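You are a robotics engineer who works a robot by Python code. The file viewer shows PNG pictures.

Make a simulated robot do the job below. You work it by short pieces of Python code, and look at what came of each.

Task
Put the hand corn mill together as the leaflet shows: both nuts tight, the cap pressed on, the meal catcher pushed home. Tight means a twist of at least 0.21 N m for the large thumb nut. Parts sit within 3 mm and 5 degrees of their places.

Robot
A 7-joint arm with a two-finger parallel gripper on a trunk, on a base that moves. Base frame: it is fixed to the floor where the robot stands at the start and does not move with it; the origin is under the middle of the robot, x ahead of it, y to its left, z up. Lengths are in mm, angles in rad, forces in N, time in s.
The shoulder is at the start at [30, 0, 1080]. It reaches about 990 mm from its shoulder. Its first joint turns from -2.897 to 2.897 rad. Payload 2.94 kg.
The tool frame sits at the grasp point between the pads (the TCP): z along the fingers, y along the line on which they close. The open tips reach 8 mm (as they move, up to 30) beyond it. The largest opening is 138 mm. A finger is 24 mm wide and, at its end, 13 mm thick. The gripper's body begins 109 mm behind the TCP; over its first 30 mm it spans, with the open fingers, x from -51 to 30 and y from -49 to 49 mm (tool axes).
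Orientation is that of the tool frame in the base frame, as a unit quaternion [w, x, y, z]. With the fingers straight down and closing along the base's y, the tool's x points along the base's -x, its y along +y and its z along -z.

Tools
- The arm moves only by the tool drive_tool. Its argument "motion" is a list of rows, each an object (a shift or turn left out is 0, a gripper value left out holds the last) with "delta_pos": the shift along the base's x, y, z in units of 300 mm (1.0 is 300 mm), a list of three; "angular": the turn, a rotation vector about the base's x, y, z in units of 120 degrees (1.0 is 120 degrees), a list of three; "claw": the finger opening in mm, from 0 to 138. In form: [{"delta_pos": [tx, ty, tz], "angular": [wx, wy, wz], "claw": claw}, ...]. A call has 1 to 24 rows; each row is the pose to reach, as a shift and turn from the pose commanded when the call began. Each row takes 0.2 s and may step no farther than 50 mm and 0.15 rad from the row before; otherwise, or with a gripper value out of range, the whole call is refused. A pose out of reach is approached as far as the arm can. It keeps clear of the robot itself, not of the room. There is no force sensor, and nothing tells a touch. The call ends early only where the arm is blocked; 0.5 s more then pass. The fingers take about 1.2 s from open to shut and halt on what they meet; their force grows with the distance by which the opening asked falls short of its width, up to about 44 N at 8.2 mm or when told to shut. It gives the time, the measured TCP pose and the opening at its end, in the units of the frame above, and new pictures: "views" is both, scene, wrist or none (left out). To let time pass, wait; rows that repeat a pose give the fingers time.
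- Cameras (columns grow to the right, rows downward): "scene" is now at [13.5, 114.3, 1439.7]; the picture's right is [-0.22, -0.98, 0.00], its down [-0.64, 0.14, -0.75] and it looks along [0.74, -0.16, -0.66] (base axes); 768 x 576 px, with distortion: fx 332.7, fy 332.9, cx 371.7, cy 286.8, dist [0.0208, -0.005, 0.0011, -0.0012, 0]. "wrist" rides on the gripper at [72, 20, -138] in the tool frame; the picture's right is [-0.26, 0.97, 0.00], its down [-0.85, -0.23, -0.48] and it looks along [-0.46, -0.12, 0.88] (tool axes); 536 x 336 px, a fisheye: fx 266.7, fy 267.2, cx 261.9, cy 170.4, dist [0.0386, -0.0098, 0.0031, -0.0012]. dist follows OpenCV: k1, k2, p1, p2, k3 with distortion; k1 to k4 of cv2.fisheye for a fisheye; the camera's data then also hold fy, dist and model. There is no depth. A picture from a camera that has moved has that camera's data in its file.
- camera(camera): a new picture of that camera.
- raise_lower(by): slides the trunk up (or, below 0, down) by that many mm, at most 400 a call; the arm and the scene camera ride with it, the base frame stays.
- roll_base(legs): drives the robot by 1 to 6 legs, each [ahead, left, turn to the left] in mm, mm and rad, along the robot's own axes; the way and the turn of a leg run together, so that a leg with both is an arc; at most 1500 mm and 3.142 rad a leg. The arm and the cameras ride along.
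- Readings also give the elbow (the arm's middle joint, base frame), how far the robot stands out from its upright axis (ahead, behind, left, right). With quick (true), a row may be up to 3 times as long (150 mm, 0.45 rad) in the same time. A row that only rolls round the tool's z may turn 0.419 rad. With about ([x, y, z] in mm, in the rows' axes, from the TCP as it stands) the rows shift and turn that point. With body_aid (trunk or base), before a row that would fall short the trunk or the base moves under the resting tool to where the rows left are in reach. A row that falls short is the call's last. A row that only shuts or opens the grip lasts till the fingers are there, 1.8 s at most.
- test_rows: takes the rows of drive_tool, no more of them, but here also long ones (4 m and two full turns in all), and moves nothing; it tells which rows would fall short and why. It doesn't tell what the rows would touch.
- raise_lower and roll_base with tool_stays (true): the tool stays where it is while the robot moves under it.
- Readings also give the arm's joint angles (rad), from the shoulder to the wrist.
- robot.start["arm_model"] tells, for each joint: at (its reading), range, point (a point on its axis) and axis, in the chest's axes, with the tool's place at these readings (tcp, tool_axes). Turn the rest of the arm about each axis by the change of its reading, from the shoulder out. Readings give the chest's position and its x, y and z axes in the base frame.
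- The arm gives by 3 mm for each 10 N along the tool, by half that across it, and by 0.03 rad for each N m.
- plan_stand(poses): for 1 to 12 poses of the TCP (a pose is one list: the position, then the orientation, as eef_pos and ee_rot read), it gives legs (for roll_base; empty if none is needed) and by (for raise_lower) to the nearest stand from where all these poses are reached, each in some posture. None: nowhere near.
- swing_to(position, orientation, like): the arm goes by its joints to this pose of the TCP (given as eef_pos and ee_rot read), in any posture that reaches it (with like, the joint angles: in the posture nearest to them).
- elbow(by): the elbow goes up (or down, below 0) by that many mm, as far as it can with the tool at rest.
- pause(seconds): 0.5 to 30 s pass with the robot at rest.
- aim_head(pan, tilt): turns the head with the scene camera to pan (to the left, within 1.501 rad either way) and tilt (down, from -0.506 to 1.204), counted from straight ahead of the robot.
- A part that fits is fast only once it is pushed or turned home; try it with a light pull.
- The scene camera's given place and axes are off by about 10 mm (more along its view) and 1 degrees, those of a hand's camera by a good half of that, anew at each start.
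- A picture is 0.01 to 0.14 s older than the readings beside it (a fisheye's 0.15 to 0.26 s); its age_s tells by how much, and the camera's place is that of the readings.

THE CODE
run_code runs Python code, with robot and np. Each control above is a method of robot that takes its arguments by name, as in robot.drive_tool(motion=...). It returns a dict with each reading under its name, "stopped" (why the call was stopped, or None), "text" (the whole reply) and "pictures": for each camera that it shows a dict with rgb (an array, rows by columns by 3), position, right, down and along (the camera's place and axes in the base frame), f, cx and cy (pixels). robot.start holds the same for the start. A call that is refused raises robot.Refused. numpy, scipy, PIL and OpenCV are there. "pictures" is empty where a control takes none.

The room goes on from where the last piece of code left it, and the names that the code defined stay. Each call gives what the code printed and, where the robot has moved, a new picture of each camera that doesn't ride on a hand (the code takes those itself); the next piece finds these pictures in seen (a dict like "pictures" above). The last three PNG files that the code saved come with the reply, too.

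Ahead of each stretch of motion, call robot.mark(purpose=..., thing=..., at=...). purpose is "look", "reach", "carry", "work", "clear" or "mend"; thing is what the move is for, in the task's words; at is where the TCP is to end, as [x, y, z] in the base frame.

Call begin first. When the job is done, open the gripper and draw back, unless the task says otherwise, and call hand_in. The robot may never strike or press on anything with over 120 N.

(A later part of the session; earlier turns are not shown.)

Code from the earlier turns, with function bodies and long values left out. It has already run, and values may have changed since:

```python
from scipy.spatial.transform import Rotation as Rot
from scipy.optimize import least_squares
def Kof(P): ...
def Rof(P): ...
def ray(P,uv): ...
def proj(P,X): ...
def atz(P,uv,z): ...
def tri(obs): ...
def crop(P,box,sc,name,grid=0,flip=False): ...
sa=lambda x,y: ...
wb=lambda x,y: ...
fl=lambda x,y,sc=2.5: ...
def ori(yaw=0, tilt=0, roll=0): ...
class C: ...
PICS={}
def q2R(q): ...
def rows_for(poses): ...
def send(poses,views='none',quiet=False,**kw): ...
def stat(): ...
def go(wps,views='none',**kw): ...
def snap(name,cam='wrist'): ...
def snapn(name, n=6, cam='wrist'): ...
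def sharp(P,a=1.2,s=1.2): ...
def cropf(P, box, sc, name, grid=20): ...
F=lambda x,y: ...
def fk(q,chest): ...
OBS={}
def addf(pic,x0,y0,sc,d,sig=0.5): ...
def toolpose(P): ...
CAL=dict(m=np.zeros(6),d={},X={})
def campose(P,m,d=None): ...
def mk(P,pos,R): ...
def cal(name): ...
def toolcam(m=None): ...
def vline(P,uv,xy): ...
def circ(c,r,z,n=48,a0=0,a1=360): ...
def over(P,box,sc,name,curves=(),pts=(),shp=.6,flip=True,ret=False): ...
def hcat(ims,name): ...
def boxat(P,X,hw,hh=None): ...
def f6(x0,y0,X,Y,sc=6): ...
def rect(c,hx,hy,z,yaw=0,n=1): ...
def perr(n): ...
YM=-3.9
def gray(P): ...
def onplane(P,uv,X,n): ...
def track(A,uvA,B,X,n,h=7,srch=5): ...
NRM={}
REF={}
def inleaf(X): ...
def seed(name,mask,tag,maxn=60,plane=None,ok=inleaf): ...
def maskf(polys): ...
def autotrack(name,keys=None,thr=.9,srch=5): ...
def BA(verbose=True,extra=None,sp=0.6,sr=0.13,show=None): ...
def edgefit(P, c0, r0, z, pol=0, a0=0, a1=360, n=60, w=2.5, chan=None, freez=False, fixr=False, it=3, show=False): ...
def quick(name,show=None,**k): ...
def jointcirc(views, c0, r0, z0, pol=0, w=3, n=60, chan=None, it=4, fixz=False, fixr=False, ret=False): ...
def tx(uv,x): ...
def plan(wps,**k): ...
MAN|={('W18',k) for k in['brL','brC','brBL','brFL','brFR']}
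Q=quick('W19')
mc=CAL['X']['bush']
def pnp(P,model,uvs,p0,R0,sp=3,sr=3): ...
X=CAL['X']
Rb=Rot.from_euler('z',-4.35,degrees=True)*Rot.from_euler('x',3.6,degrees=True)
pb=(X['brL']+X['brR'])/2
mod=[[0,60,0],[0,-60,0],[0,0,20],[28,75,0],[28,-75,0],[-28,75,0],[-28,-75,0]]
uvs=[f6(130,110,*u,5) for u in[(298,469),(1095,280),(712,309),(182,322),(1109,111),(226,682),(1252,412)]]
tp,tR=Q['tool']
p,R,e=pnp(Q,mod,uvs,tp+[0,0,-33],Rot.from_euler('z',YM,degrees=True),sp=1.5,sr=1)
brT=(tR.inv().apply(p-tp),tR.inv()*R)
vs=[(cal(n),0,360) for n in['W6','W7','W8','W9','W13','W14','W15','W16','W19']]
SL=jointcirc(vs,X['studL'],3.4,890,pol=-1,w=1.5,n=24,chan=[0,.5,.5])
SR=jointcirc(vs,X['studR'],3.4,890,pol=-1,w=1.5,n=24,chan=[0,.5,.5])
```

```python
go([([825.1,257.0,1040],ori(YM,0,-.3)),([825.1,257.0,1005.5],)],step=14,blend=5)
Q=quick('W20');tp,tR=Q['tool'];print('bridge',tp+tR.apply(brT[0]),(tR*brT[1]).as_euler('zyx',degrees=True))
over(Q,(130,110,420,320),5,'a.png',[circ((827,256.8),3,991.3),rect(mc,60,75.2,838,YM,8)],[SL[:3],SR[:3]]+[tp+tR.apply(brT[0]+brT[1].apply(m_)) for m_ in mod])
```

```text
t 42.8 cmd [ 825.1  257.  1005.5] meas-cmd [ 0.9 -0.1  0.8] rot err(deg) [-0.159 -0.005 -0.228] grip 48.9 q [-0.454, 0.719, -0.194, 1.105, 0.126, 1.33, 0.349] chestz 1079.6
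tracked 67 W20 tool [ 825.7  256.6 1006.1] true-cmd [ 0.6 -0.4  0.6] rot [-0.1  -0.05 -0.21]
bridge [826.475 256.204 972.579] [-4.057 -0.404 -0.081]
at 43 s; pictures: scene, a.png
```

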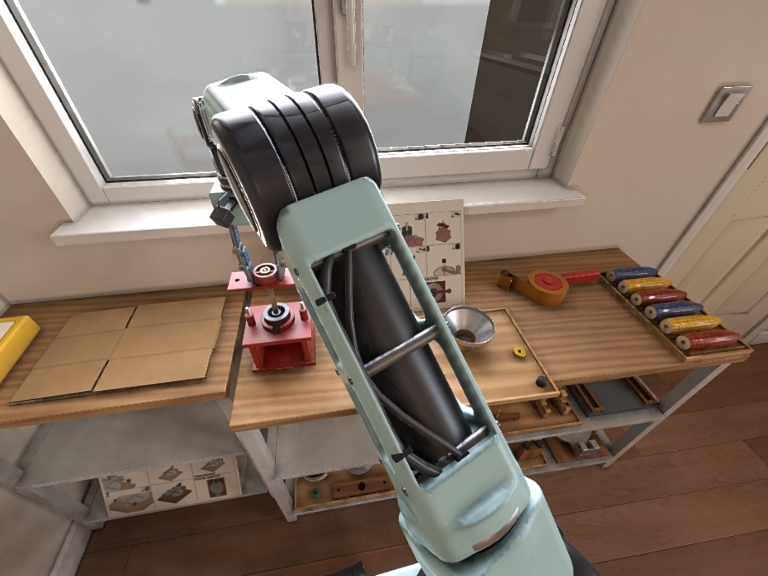

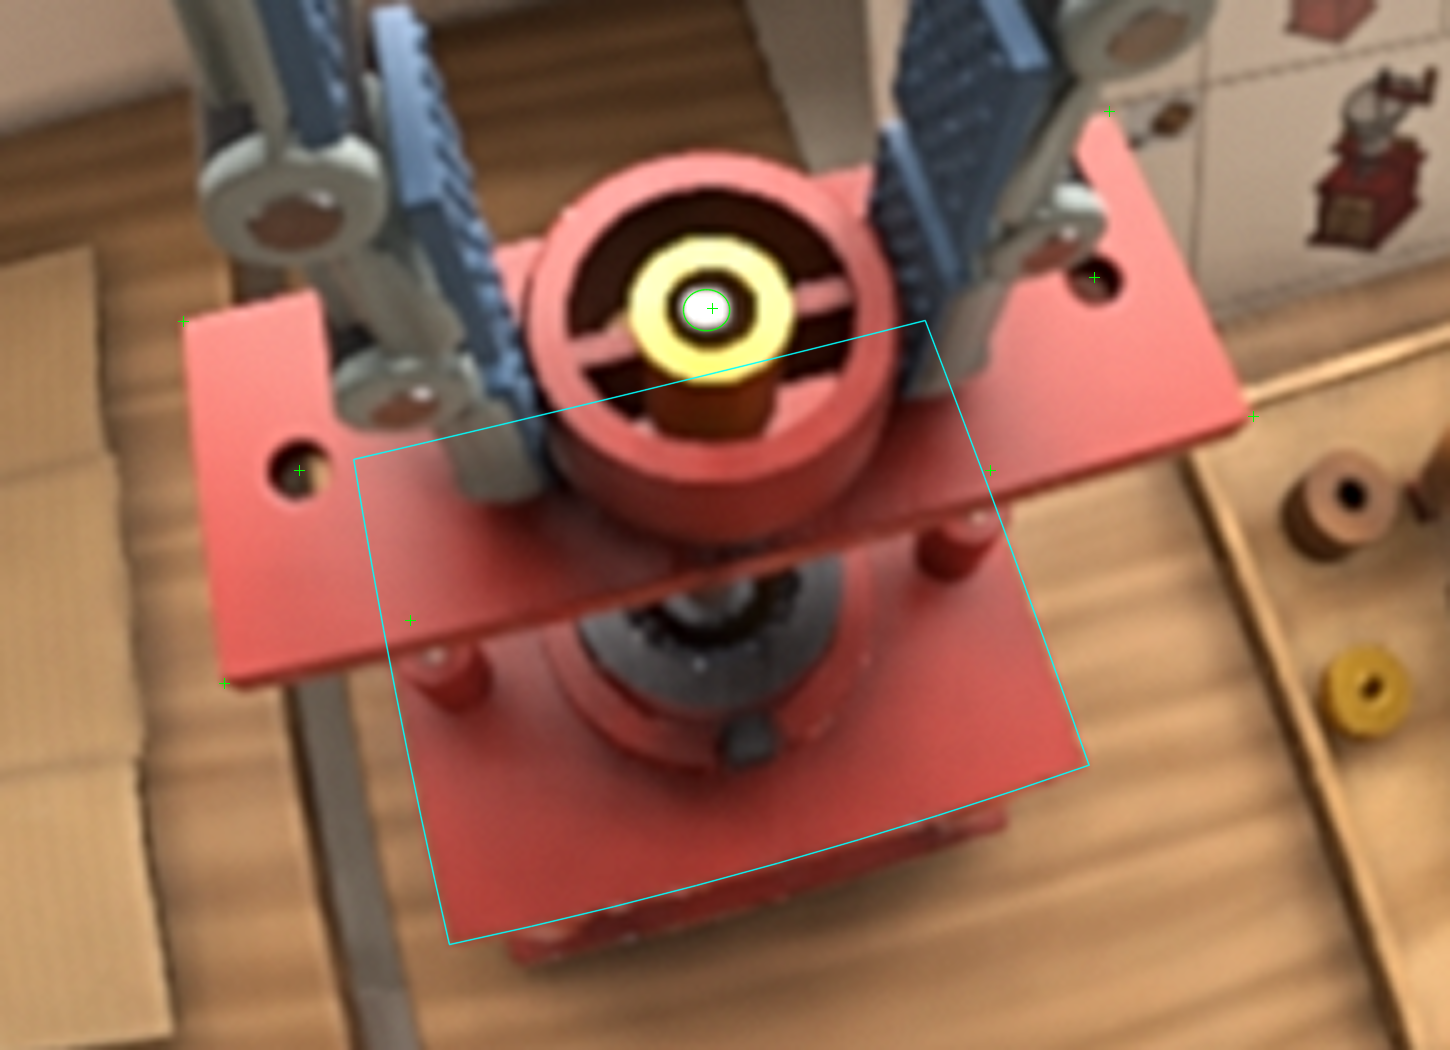

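```python
go([([825.4,257.6,993],)],step=5)
if abs(C.last['eef_pos'][2]-993)<2.5:
    go([([825.2,257.4,936],)],step=20)
Q=quick('W21');tp,tR=Q['tool'];print('bridge',tp+tR.apply(brT[0]),(tR*brT[1]).as_euler('zyx',degrees=True))
over(Q,(130,60,420,320),4.5,'a.png',[circ((827,256.8),3,991.3),rect(mc,60,75.2,838,YM,8)],[SL[:3],SR[:3]]+[tp+tR.apply(brT[0]+brT[1].apply(m_)) for m_ in mod])
```

```text
t 44.0 cmd [825.4 257.6 993. ] meas-cmd [ 1.1 -0.8  0.6] rot err(deg) [-0.159 -0.005 -0.228] grip 48.9 q [-0.456, 0.724, -0.192, 1.131, 0.126, 1.299, 0.347] chestz 1079.6
t 45.2 cmd [825.2 257.4 936. ] meas-cmd [-1.8 -0.4 -0.7] rot err(deg) [ 0.066 -0.128 -0.227] grip 48.9 q [-0.456, 0.77, -0.183, 1.222, 0.131, 1.162, 0.344] chestz 1079.6
tracked 52 W21 tool [824.3 257.3 935.3] true-cmd [-0.9 -0.1 -0.7] rot [-0.12 -0.14 -0.2 ]
bridge [825.189 256.872 901.819] [-4.047 -0.495 -0.103]
at 45 s; pictures: scene, a.png
```

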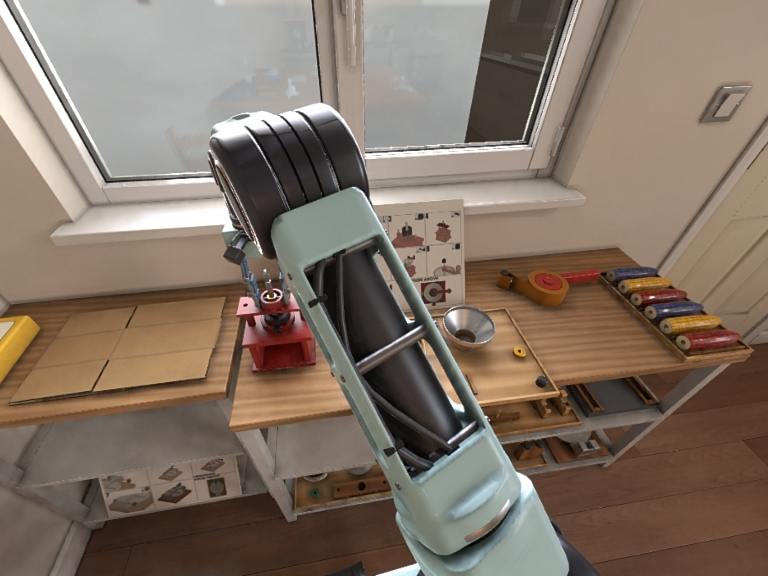

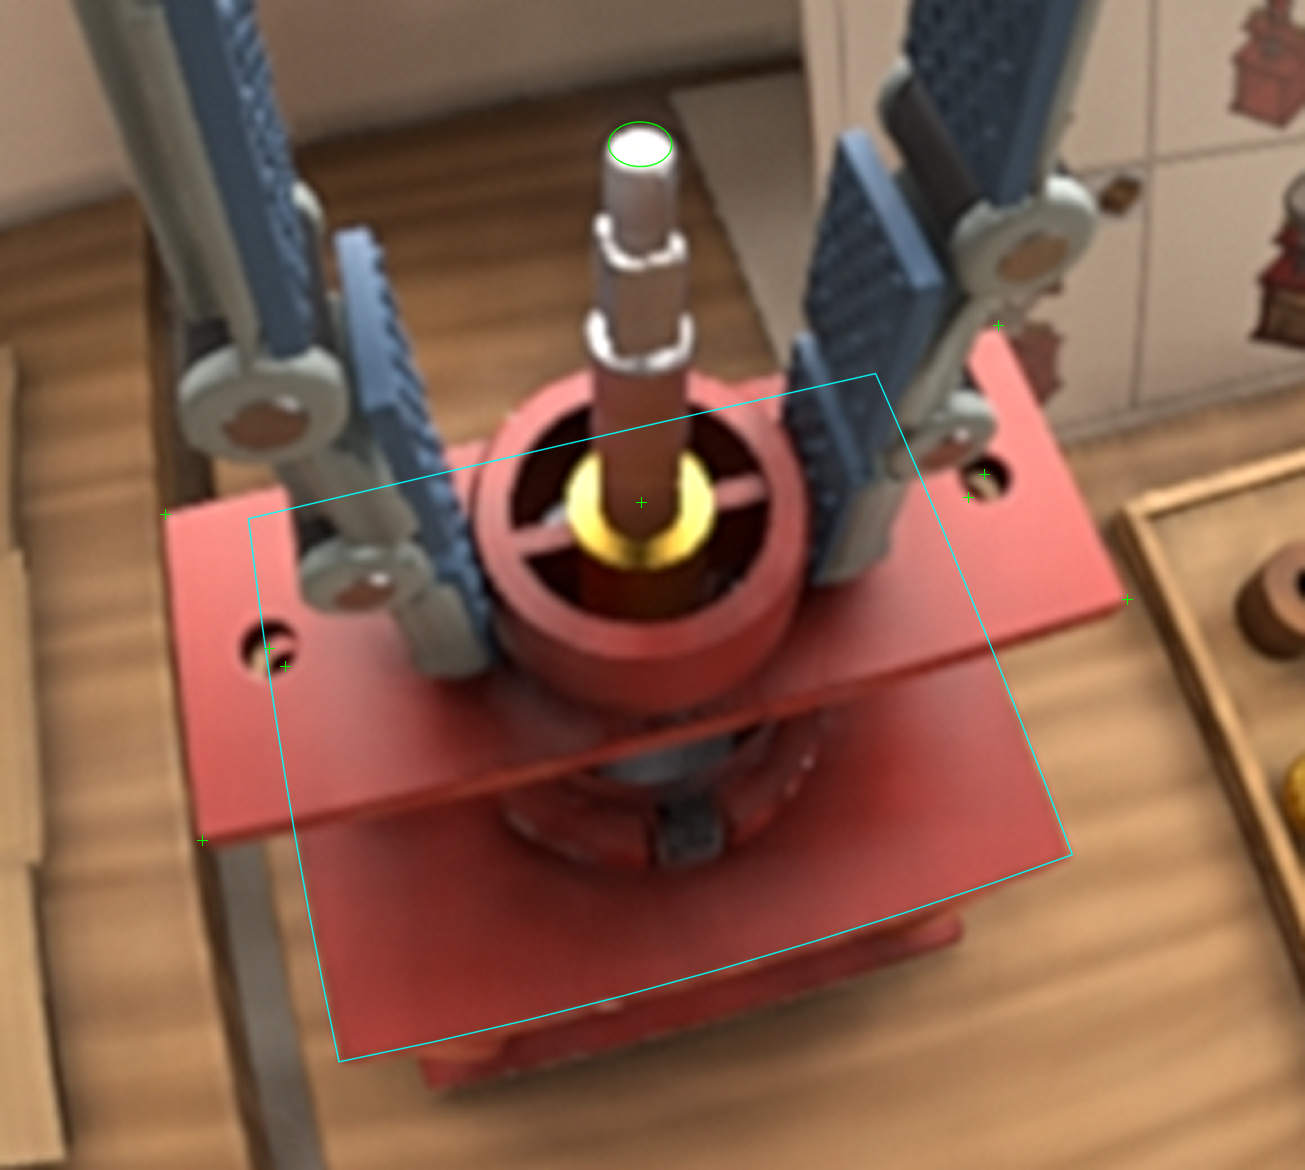

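```python
go([([826.0,257.3,924],)],step=4)
if abs(C.last['eef_pos'][2]-924)<2.5:
    go([([826.0,257.3,906],)],step=8)
Q=quick('W22');tp,tR=Q['tool'];print('bridge',tp+tR.apply(brT[0]),(tR*brT[1]).as_euler('zyx',degrees=True))
over(Q,(130,30,420,320),4,'a.png',[circ((827,256.8),3,991.3),rect(mc,60,75.2,838,YM,8)],[SL[:3],SR[:3]]+[tp+tR.apply(brT[0]+brT[1].apply(m_)) for m_ in mod])
```

```text
t 46.6 cmd [826.  257.3 924. ] meas-cmd [ 0.3  0.3 -0.9] rot err(deg) [-0.163 -0.12  -0.227] grip 48.9 q [-0.452, 0.785, -0.18, 1.227, 0.133, 1.141, 0.34] chestz 1079.6
t 47.6 cmd [826.  257.3 906. ] meas-cmd [-0.9 -2.   5.2] rot err(deg) [-0.167 -0.235 -0.227] grip 48.9 q [-0.452, 0.799, -0.178, 1.236, 0.133, 1.117, 0.34] chestz 1079.8
tracked 48 W22 tool [825.3 256.4 911.8] true-cmd [-0.7 -0.9  5.8] rot [-0.14 -0.17 -0.21]
bridge [826.188 256.005 878.292] [-4.056 -0.525 -0.115]
at 48 s; pictures: scene, a.png
```

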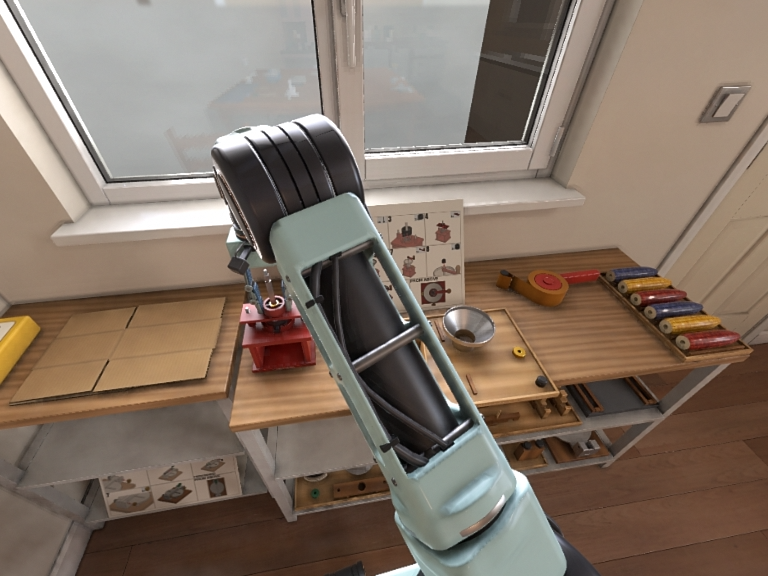

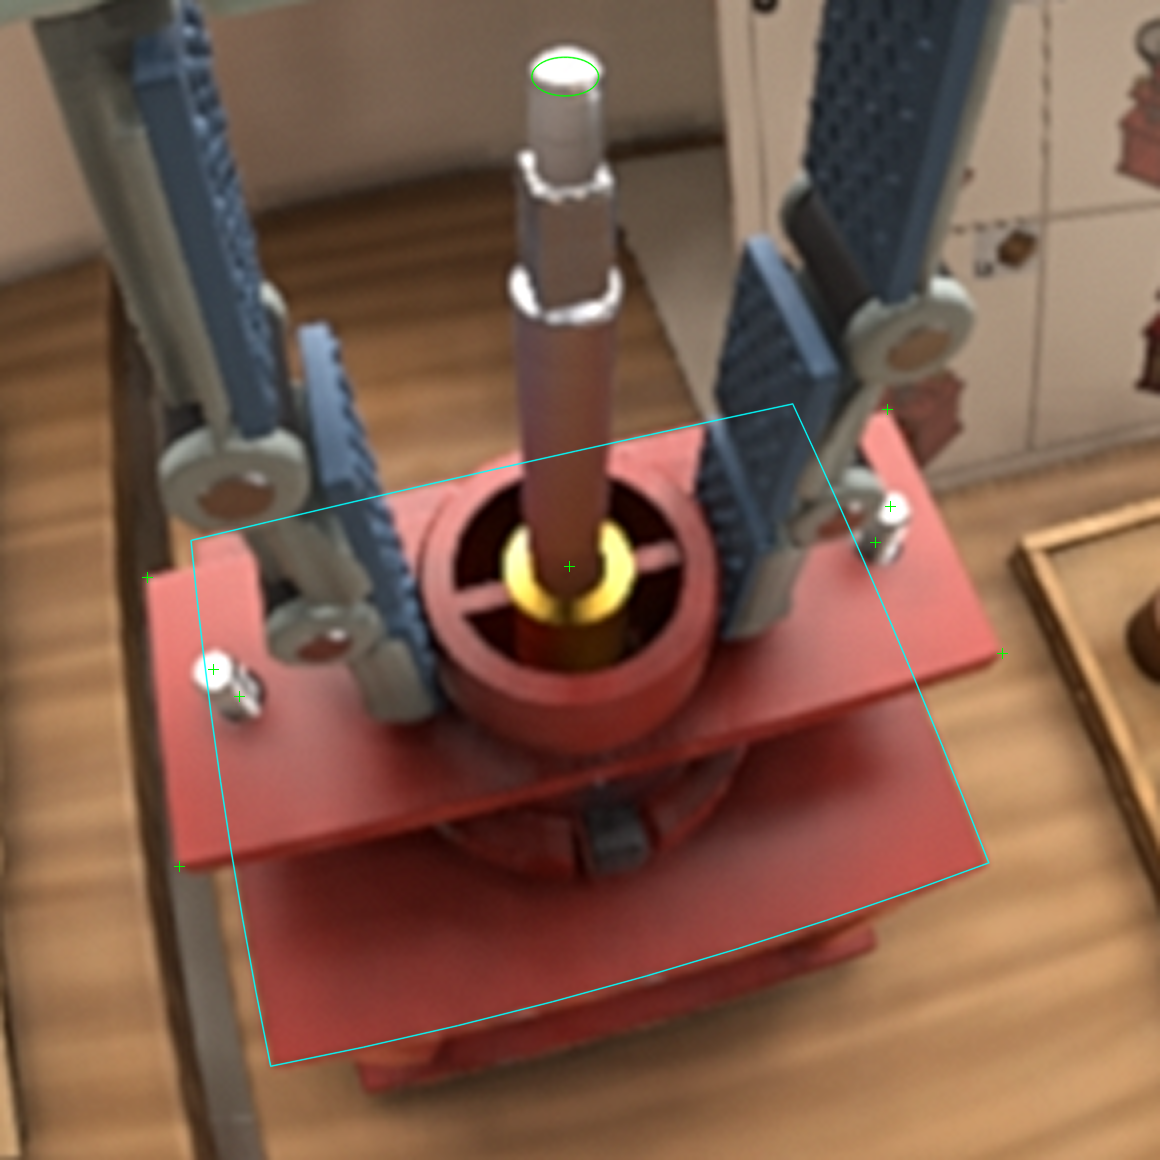

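```python
robot.mark(purpose='clear',thing='bridge plate',at=[750,245,950])
send([(np.array([826.0,257.0,911.5]),C.R,62)],quiet=True)
pl=plan([([826,257,950],),([745,235,960],ori(YM+5)),([749,110,900],ori(60),48),([749,65,835],ori(86),48)],blend=30,ang=.14)
print(len(pl),robot.test_rows(motion=rows_for(pl))['text'])
robot.mark(purpose='reach',thing='first thumb nut',at=[749,65,779])
send(pl)
Q=quick('W23')
over(Q,(0,0,536,336),3,'a.png',[rect(mc,60,75.2,838,YM,8),rect(mc,28,75,878.3,YM,8)],[CAL['X'][k] for k in['nutL','tBL','dBL','bFR']])
```

```text
15 every row is in reach
t 51.9 cmd [749.  65. 835.] meas-cmd [-1.9 -1.1  0.3] rot err(deg) [ 0.072 -0.246  0.273] grip 47.5 q [0.077, 0.637, 0.133, 1.796, -0.115, 0.712, -1.388] chestz 1079.5
tracked 16 W23 tool [748.8  63.3 834.8] true-cmd [-0.2 -1.7 -0.2] rot [ 0.25 -0.05  0.01]
at 52 s; pictures: scene, a.png
```

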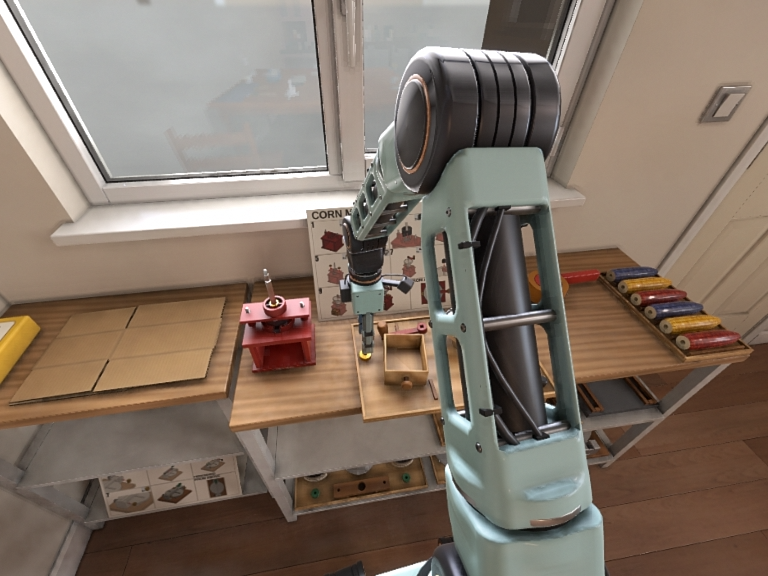

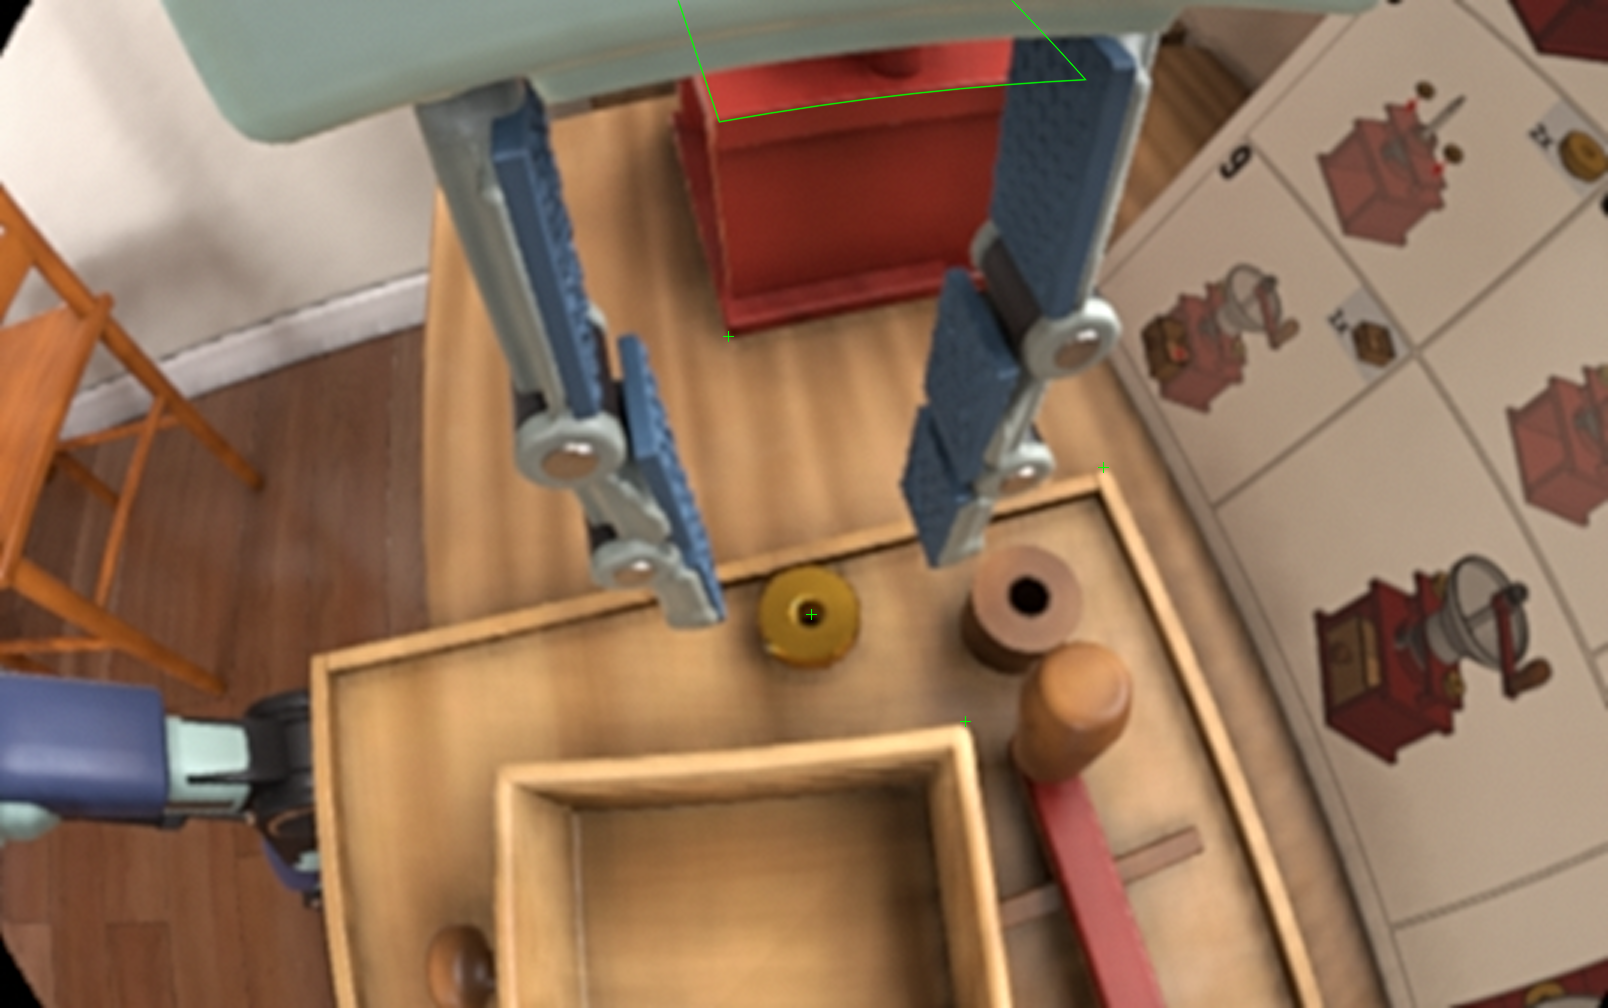

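```python
addf('W23',0,0,3,dict(tBL=(1104,472),dFL=(497,768),dBL=(968,726),mFR=(719,120),nutL=(809,613)),.6);MAN|={('W23',k) for k in['tBL','dFL','dBL','mFR','nutL']}
autotrack('W23',thr=.85)
BA(show=['W23','nutL','bush','studR','studL']);perr('W23');Q=cal('W23')
N1=jointcirc([(cal(n),0,360) for n in['W23','W3','W4','W5','W6','W13','W19']],CAL['X']['nutL'],15,759,w=2,pol=1,chan=[-.3,-.3,1]);print(N1)
N2=jointcirc([(cal(n),0,360) for n in['W10','W11','W12','W2']],CAL['X']['nutR'],15,759,w=2,pol=1,chan=[-.3,-.3,1]);print(N2)
hcat([over(cal(n),boxat(cal(n),N[:3],28),9,'',[circ(N,N[3],N[2]),circ(N,N[3],746)],ret=True) for n,N in[('W23',N1),('W11',N2),('W2',N2)]],'a.png')
```

```text
W23 19 med 0.26 d [ 0.96 -0.45 -0.68  0.16  0.14 -0.28] []
mount [ 4.25  0.44 -1.99  0.32 -0.41  0.01] +- [0.37 0.3  0.53 0.05 0.08 0.05] dropped 0 tool 1.3
  studR [821.3 196.8 891.3] [0.6 0.5 0.9]
  studL [830.  316.9 890.1] [0.8 0.7 1.3]
  bush [825.8 256.6 838.6] [0.7 0.8 1.2]
  nutL [747.7  65.4 759.7] [0.4 0.4 0.9]
W23 tool [748.8  63.3 834.6] true-cmd [-0.2 -1.7 -0.4] rot [ 0.26 -0.08  0.02]
[747.238  65.654 755.598  15.211   0.4   420.   ]
[ 674.121 -305.406  754.583   15.006    0.273  242.   ]
at 52 s; pictures: a.png
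```

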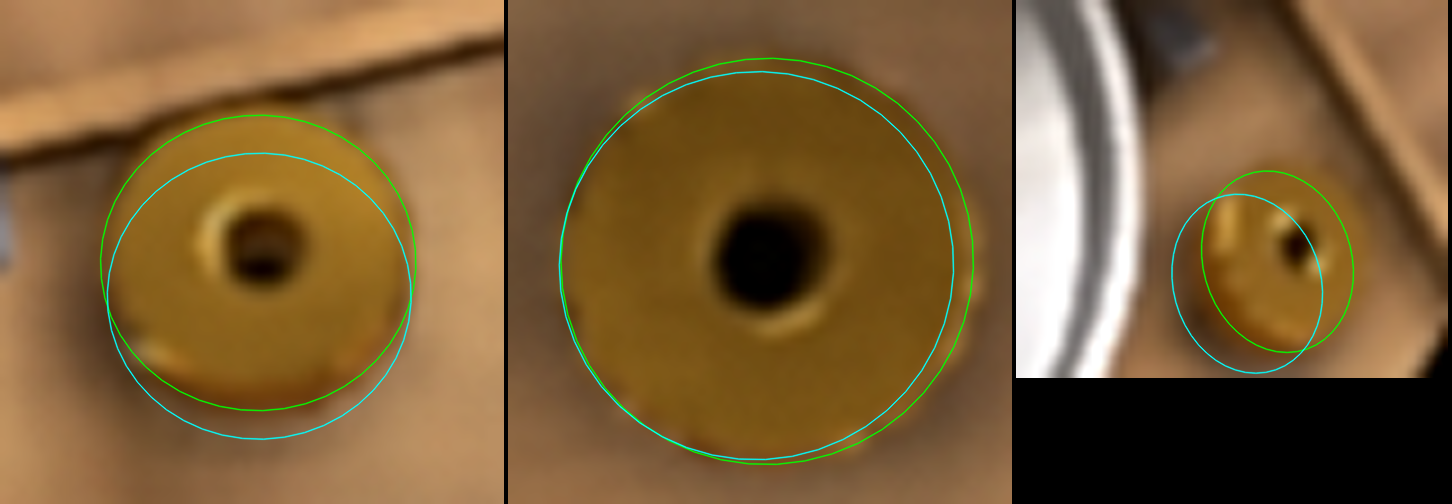

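```python
go([([747.7,66.6,779.6],ori(86),42)],step=25)
Q=quick('W24');tp,tR=Q['tool']
print(tR.inv().apply(CAL['X']['nutL']-tp),('W24','nutL') in OBS)
over(Q,(190,110,370,260),6,'a.png',[circ(N1,15,759.7)],[CAL['X']['nutL']])
```

```text
t 53.2 cmd [747.7  66.6 779.6] meas-cmd [-0.3 -0.5  0.7] rot err(deg) [-0.324  0.011  0.19 ] grip 41.7 q [0.054, 0.745, 0.113, 1.799, -0.143, 0.604, -1.358] chestz 1079.2
tracked 10 W24 tool [747.4  65.2 780.1] true-cmd [-0.3 -1.4  0.5] rot [-0.33 -0.1   0.19]
[-0.572 -0.071 20.063] True
at 53 s; pictures: scene, a.png
```

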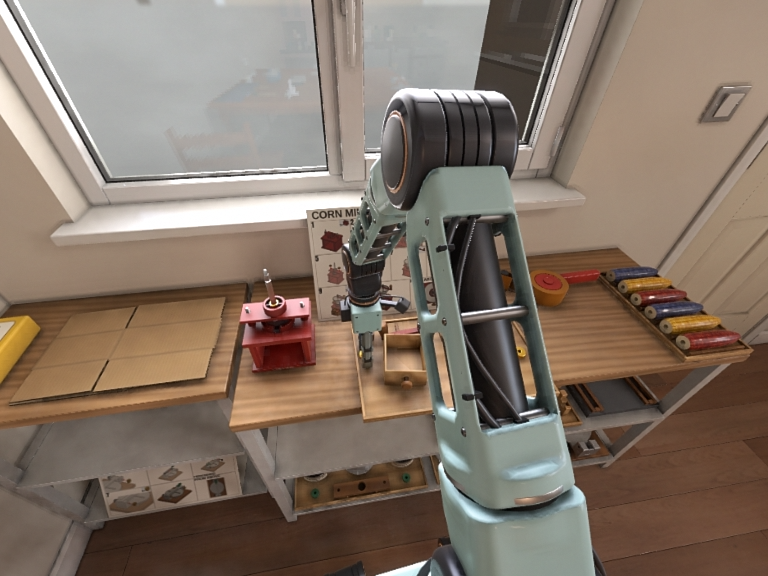

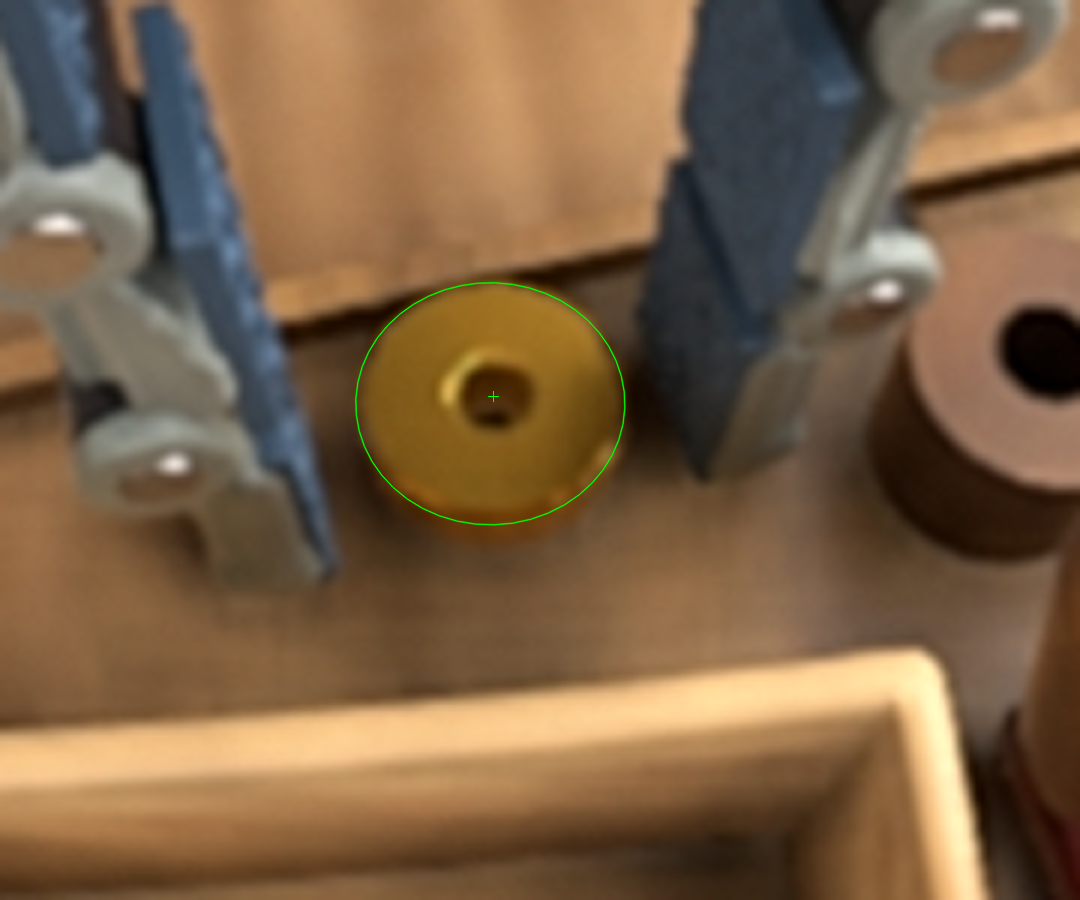

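```python
REF.pop('nutL',None)
send([(C.p,C.R,25.5)])
Q=quick('W25');tp,tR=Q['tool']
nf=jointcirc([(Q,0,360)],N1,15,759.7,w=2,pol=1,chan=[-.3,-.3,1],fixz=True);print(nf)
pl=plan([([748,67,850],ori(100)),([790,140,958],ori(150)),([821.5,196.8,955],ori(172)),([821.5,196.8,935],ori(172))],blend=30,ang=.14)
print(len(pl),robot.test_rows(motion=rows_for(pl))['text'])
robot.mark(purpose='carry',thing='first thumb nut',at=[821.5,196.8,925])
send(pl)
Q2=quick('W26')
over(Q2,(0,0,536,336),3,'a.png',[rect(mc,60,75.2,838,YM,8),rect(mc,28,75,878.3,YM,8)],[SL[:3],SR[:3],[827,256.8,991.3]])
hcat([over(q,(230,140,320,220),8,'',[],ret=True) for q in(Q,Q2)],'b.png')
```

```text
t 54.0 cmd [747.7  66.6 779.6] meas-cmd [-0.2 -0.5  0.6] rot err(deg) [-0.324  0.011  0.19 ] grip 29.7 q [0.054, 0.745, 0.113, 1.799, -0.143, 0.604, -1.358] chestz 1079.2
tracked 9 W25 tool [747.6  65.2 780. ] true-cmd [-0.1 -1.4  0.4] rot [-0.33 -0.06  0.2 ]
[745.747  65.487 759.7    16.195   0.347  53.   ]
13 every row is in reach
t 57.6 cmd [821.5 196.8 935. ] meas-cmd [-0.7 -0.4 -0.3] rot err(deg) [-0.016 -0.229  0.09 ] grip 29.7 q [0.058, 0.756, 0.513, 1.337, -0.379, 1.143, -2.512] chestz 1079.6
tracked 2 W26 tool [821.7 196.3 934.5] true-cmd [ 0.2 -0.5 -0.5] rot [-0.04 -0.28  0.11]
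at 58 s; pictures: scene, a.png, b.png
```

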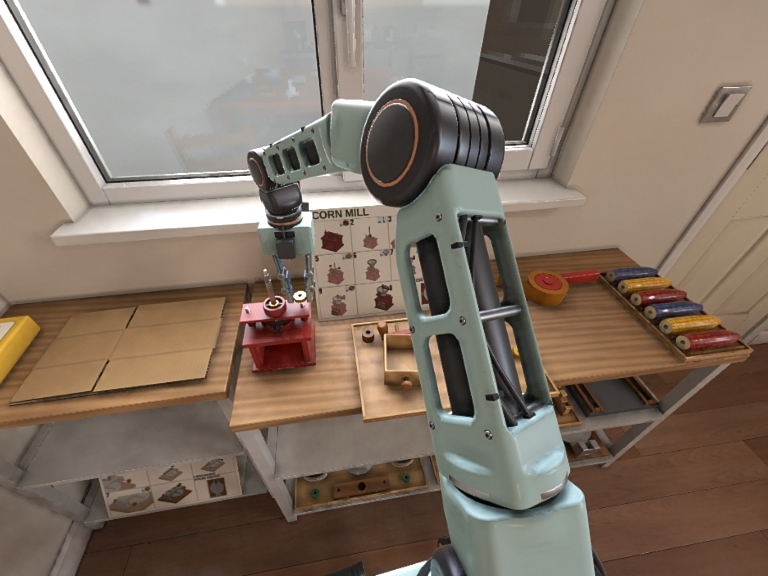

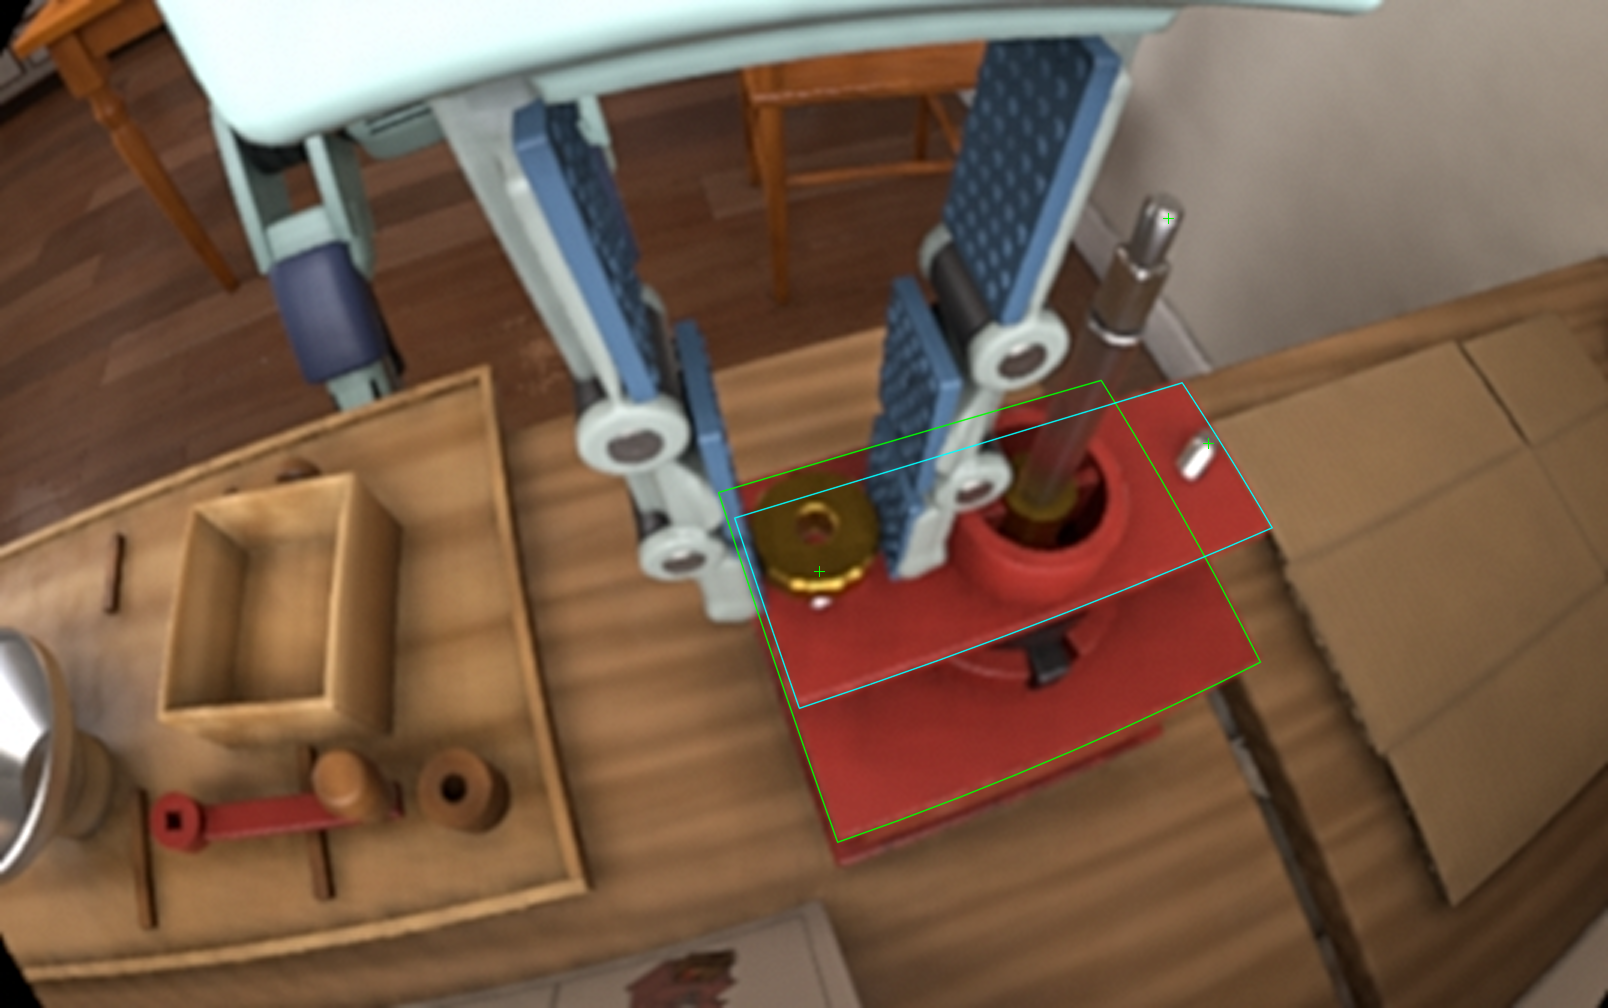

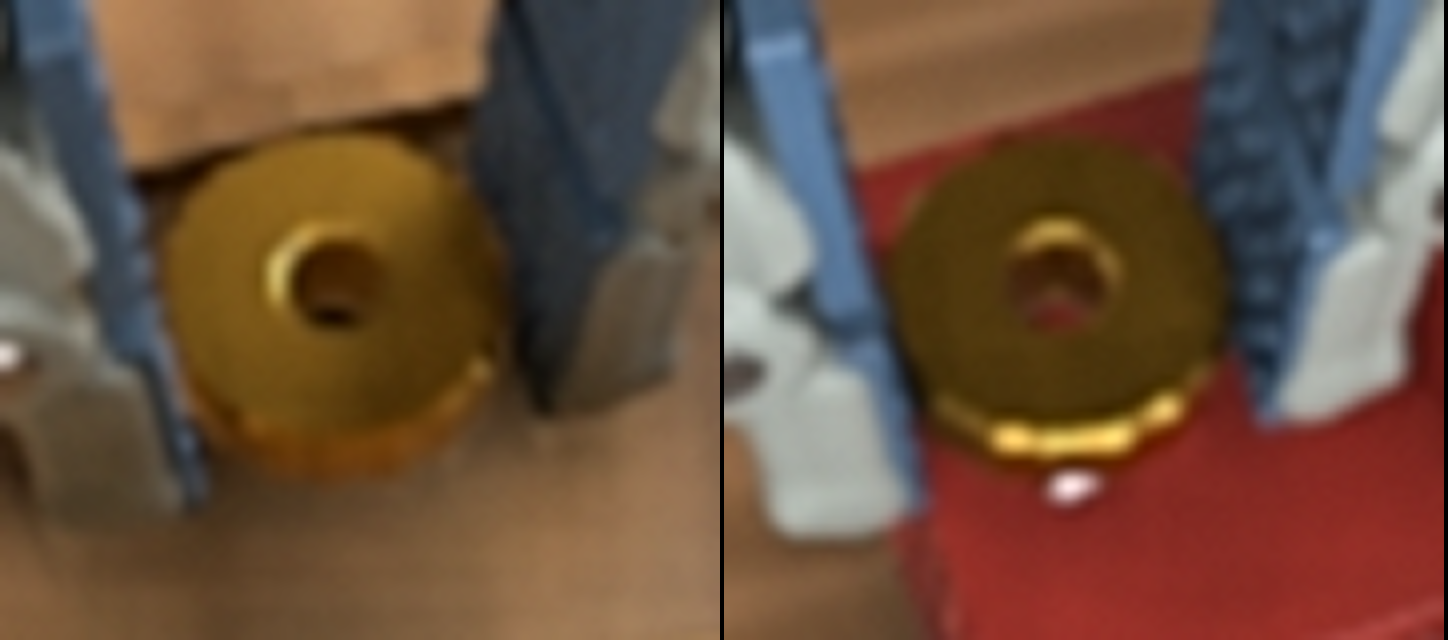

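```python
cropf(sharp(PICS['W26'],.6),(230,110,440,300),7,'a.png',10)
cropf(sharp(PICS['W26'],.6),(30,110,210,320),6,'b.png',10)
```

```text
at 58 s; pictures: a.png, b.png
```

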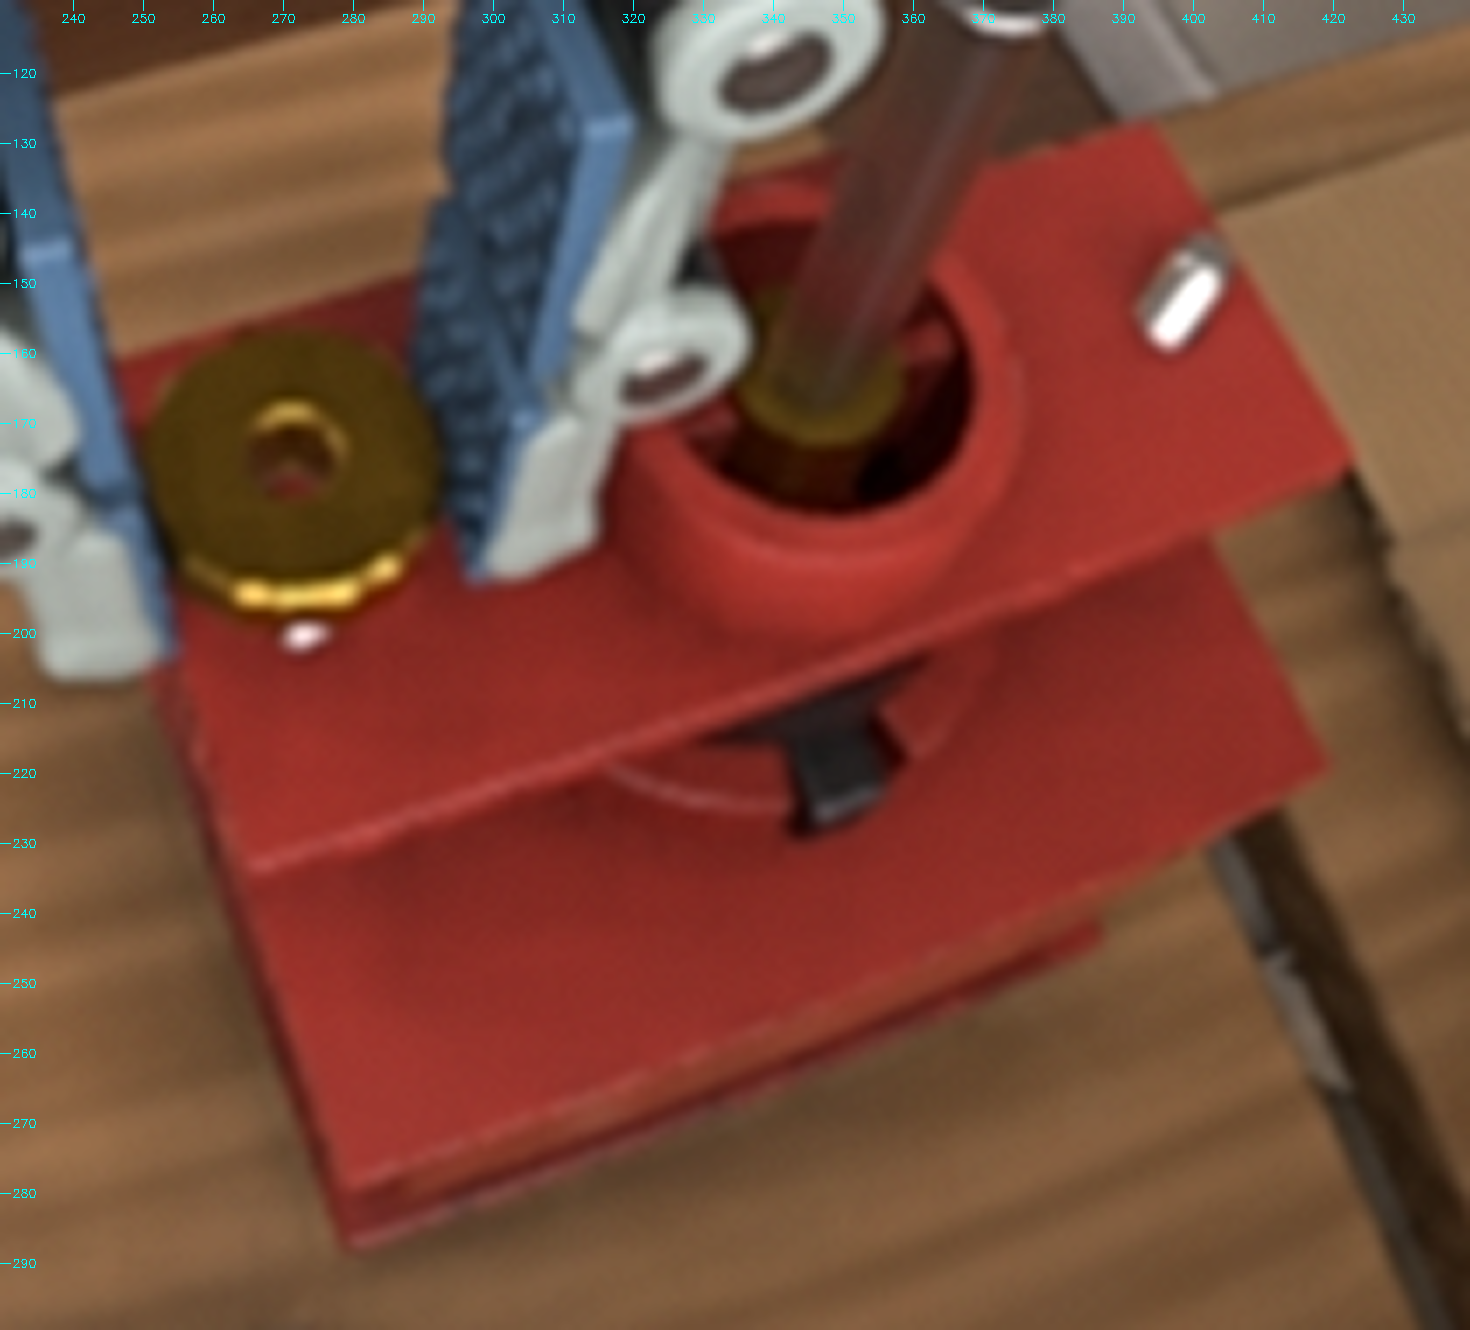

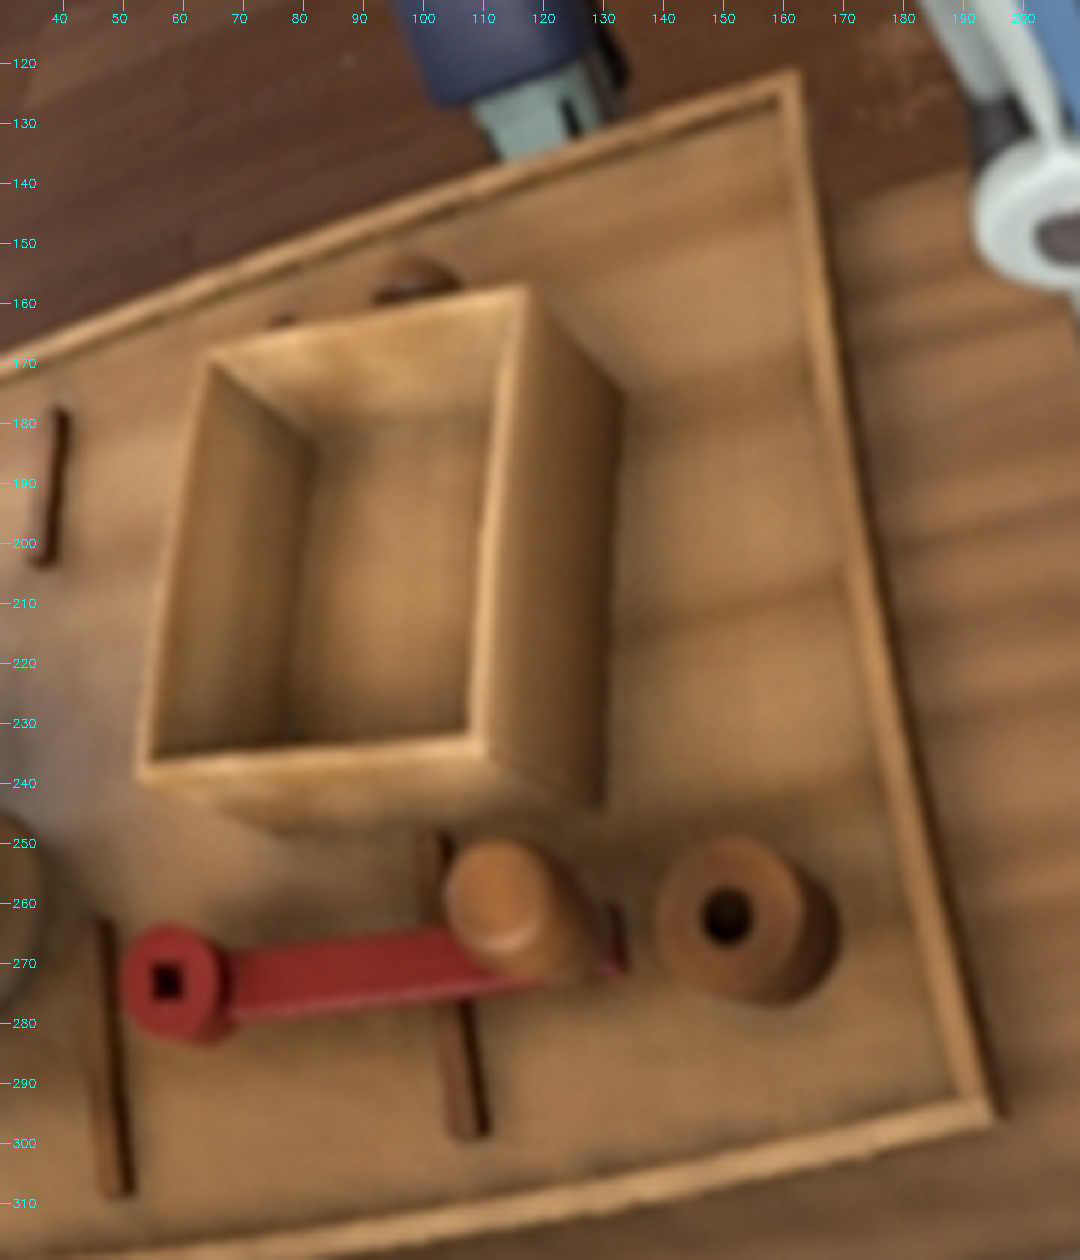

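```python
def man(pic,x0,y0,sc,d,sig=.6):
    addf(pic,x0,y0,sc,d,sig);MAN.update({(pic,k) for k in d})
man('W26',230,110,7,dict(mBR=(345,1192),mBL=(1332,762),sFL=(1152,120),sBL=(1357,462),sBR=(247,868),studL=(1201,262)))
man('W26',30,110,6,dict(crank=(168,983),dBR=(137,775),dBL=(487,752),dFL=(530,287),dFR=(203,352),tBL=(993,1108),hold=(727,916)))
man('W22',130,30,4,dict(sBL=(147,577),sBR=(886,408),sFL=(181,864),sFR=(1000,652),studL=(213,670),studR=(892,507)),.5)
man('W23',0,0,3,dict(hold=(1028,596)));man('W13',160,90,5,dict(hold=(1139,654)));man('W19',130,110,5,dict(hold=(1309,539)));man('W20',130,110,5,dict(hold=(1351,494)))
for k in['sFL','sBL','sBR','sFR','hold']: NRM[k]=np.array([0,0,1.]);REF[k]='W22' if k!='hold' else 'W23'
CAL['X']['sFR']=atz(cal('W22'),OBS[('W22','sFR')][0],878.3)
BA(show=['W26','W23','studL','studR','bush','sFL','sBL','sBR','hold','mBR','mBL','mFR','mFL','nutL']);perr('W26')
def studs():
    vs=[(cal(n),0,360) for n in['W6','W7','W8','W9','W13','W14','W15','W16','W19','W22']];X=CAL['X']
    return jointcirc(vs,X['studL'],3.2,891,pol=-1,w=1.5,n=24,chan=[0,.5,.5]),jointcirc(vs,X['studR'],3.2,891,pol=-1,w=1.5,n=24,chan=[0,.5,.5])
SL,SR=studs();print(SL,SR)
tp,tR=cal('W25')['tool'];zt=tR.inv().apply(CAL['X']['nutL']-tp)[2]
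T=toolcam();nutT=atz(T,f6(230,110,292,451,7),zt);print('nut in tool',nutT)
tp,tR=cal('W26')['tool'];print('nut bottom',tp+tR.apply(nutT+[0,0,14]))
```

```text
W23 20 med 0.20 d [ 1.16  0.01 -0.69  0.21  0.15 -0.28] []
W26 14 med 0.55 d [ 0.02 -0.16  0.07 -0.11 -0.01  0.01] []
mount [ 4.27  0.63 -2.15  0.29 -0.38  0.01] +- [0.29 0.26 0.48 0.04 0.06 0.05] dropped 0 tool 1.0
  studR [821.1 196.8 892. ] [0.4 0.4 0.8]
  studL [830.  317.1 890.5] [0.5 0.4 0.9]
  bush [825.7 256.9 838.8] [0.6 0.8 1.1]
  mBR [880.1 178.2 838.7] [0.5 0.4 0.9]
  mBL [889.7 328.  838.5] [0.6 0.8 1. ]
  mFR [760.8 186.6 838.5] [0.4 0.5 1. ]
  nutL [747.5  65.9 760.1] [0.3 0.3 0.7]
  mFL [770.7 335.9 839. ] [0.8 1.5 1.7]
  sFL [803.2 332.7 878.9] [0.5 0.6 1.3]
  sBL [859.3 329.3 878.2] [0.6 0.6 1.1]
  sBR [847.8 179.8 880. ] [0.4 0.5 0.9]
  hold [805.5  46.3 769.3] [0.4 0.4 1. ]
W26 tool [821.7 196.3 934.6] true-cmd [ 0.2 -0.5 -0.4] rot [-0.13 -0.26  0.13]
[829.798 316.987 891.671   3.111   0.199 242.   ] [821.467 196.989 892.149   3.236   0.201 233.   ]
nut in tool [-1.682  0.005 19.86 ]
nut bottom [820.237 196.5   900.781]
at 58 s; pictures: none, as the robot has not moved
```

```python
nutT=np.array([-1.0,0,20.])
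go([([822.1,197.3,929],),([822.1,197.3,919.5],)],step=4,blend=0)
Q=quick('W27',thr=.85)
over(Q,(210,110,440,300),6,'a.png',[rect(mc,60,75.2,838.6,YM,8)],[SL[:3],SR[:3]]+[CAL['X'][k] for k in['sFL','sBL','sBR']])
```

```text
t 58.9 cmd [822.1 197.3 919.5] meas-cmd [-0.6 -0.4 -0.9] rot err(deg) [-0.008 -0.114  0.09 ] grip 29.7 q [0.056, 0.773, 0.506, 1.351, -0.387, 1.114, -2.505] chestz 1079.6
tracked 12 W27 tool [822.  197.4 919.5] true-cmd [-0.1  0.1  0. ] rot [-0.09 -0.2   0.14]
at 59 s; pictures: scene, a.png
```

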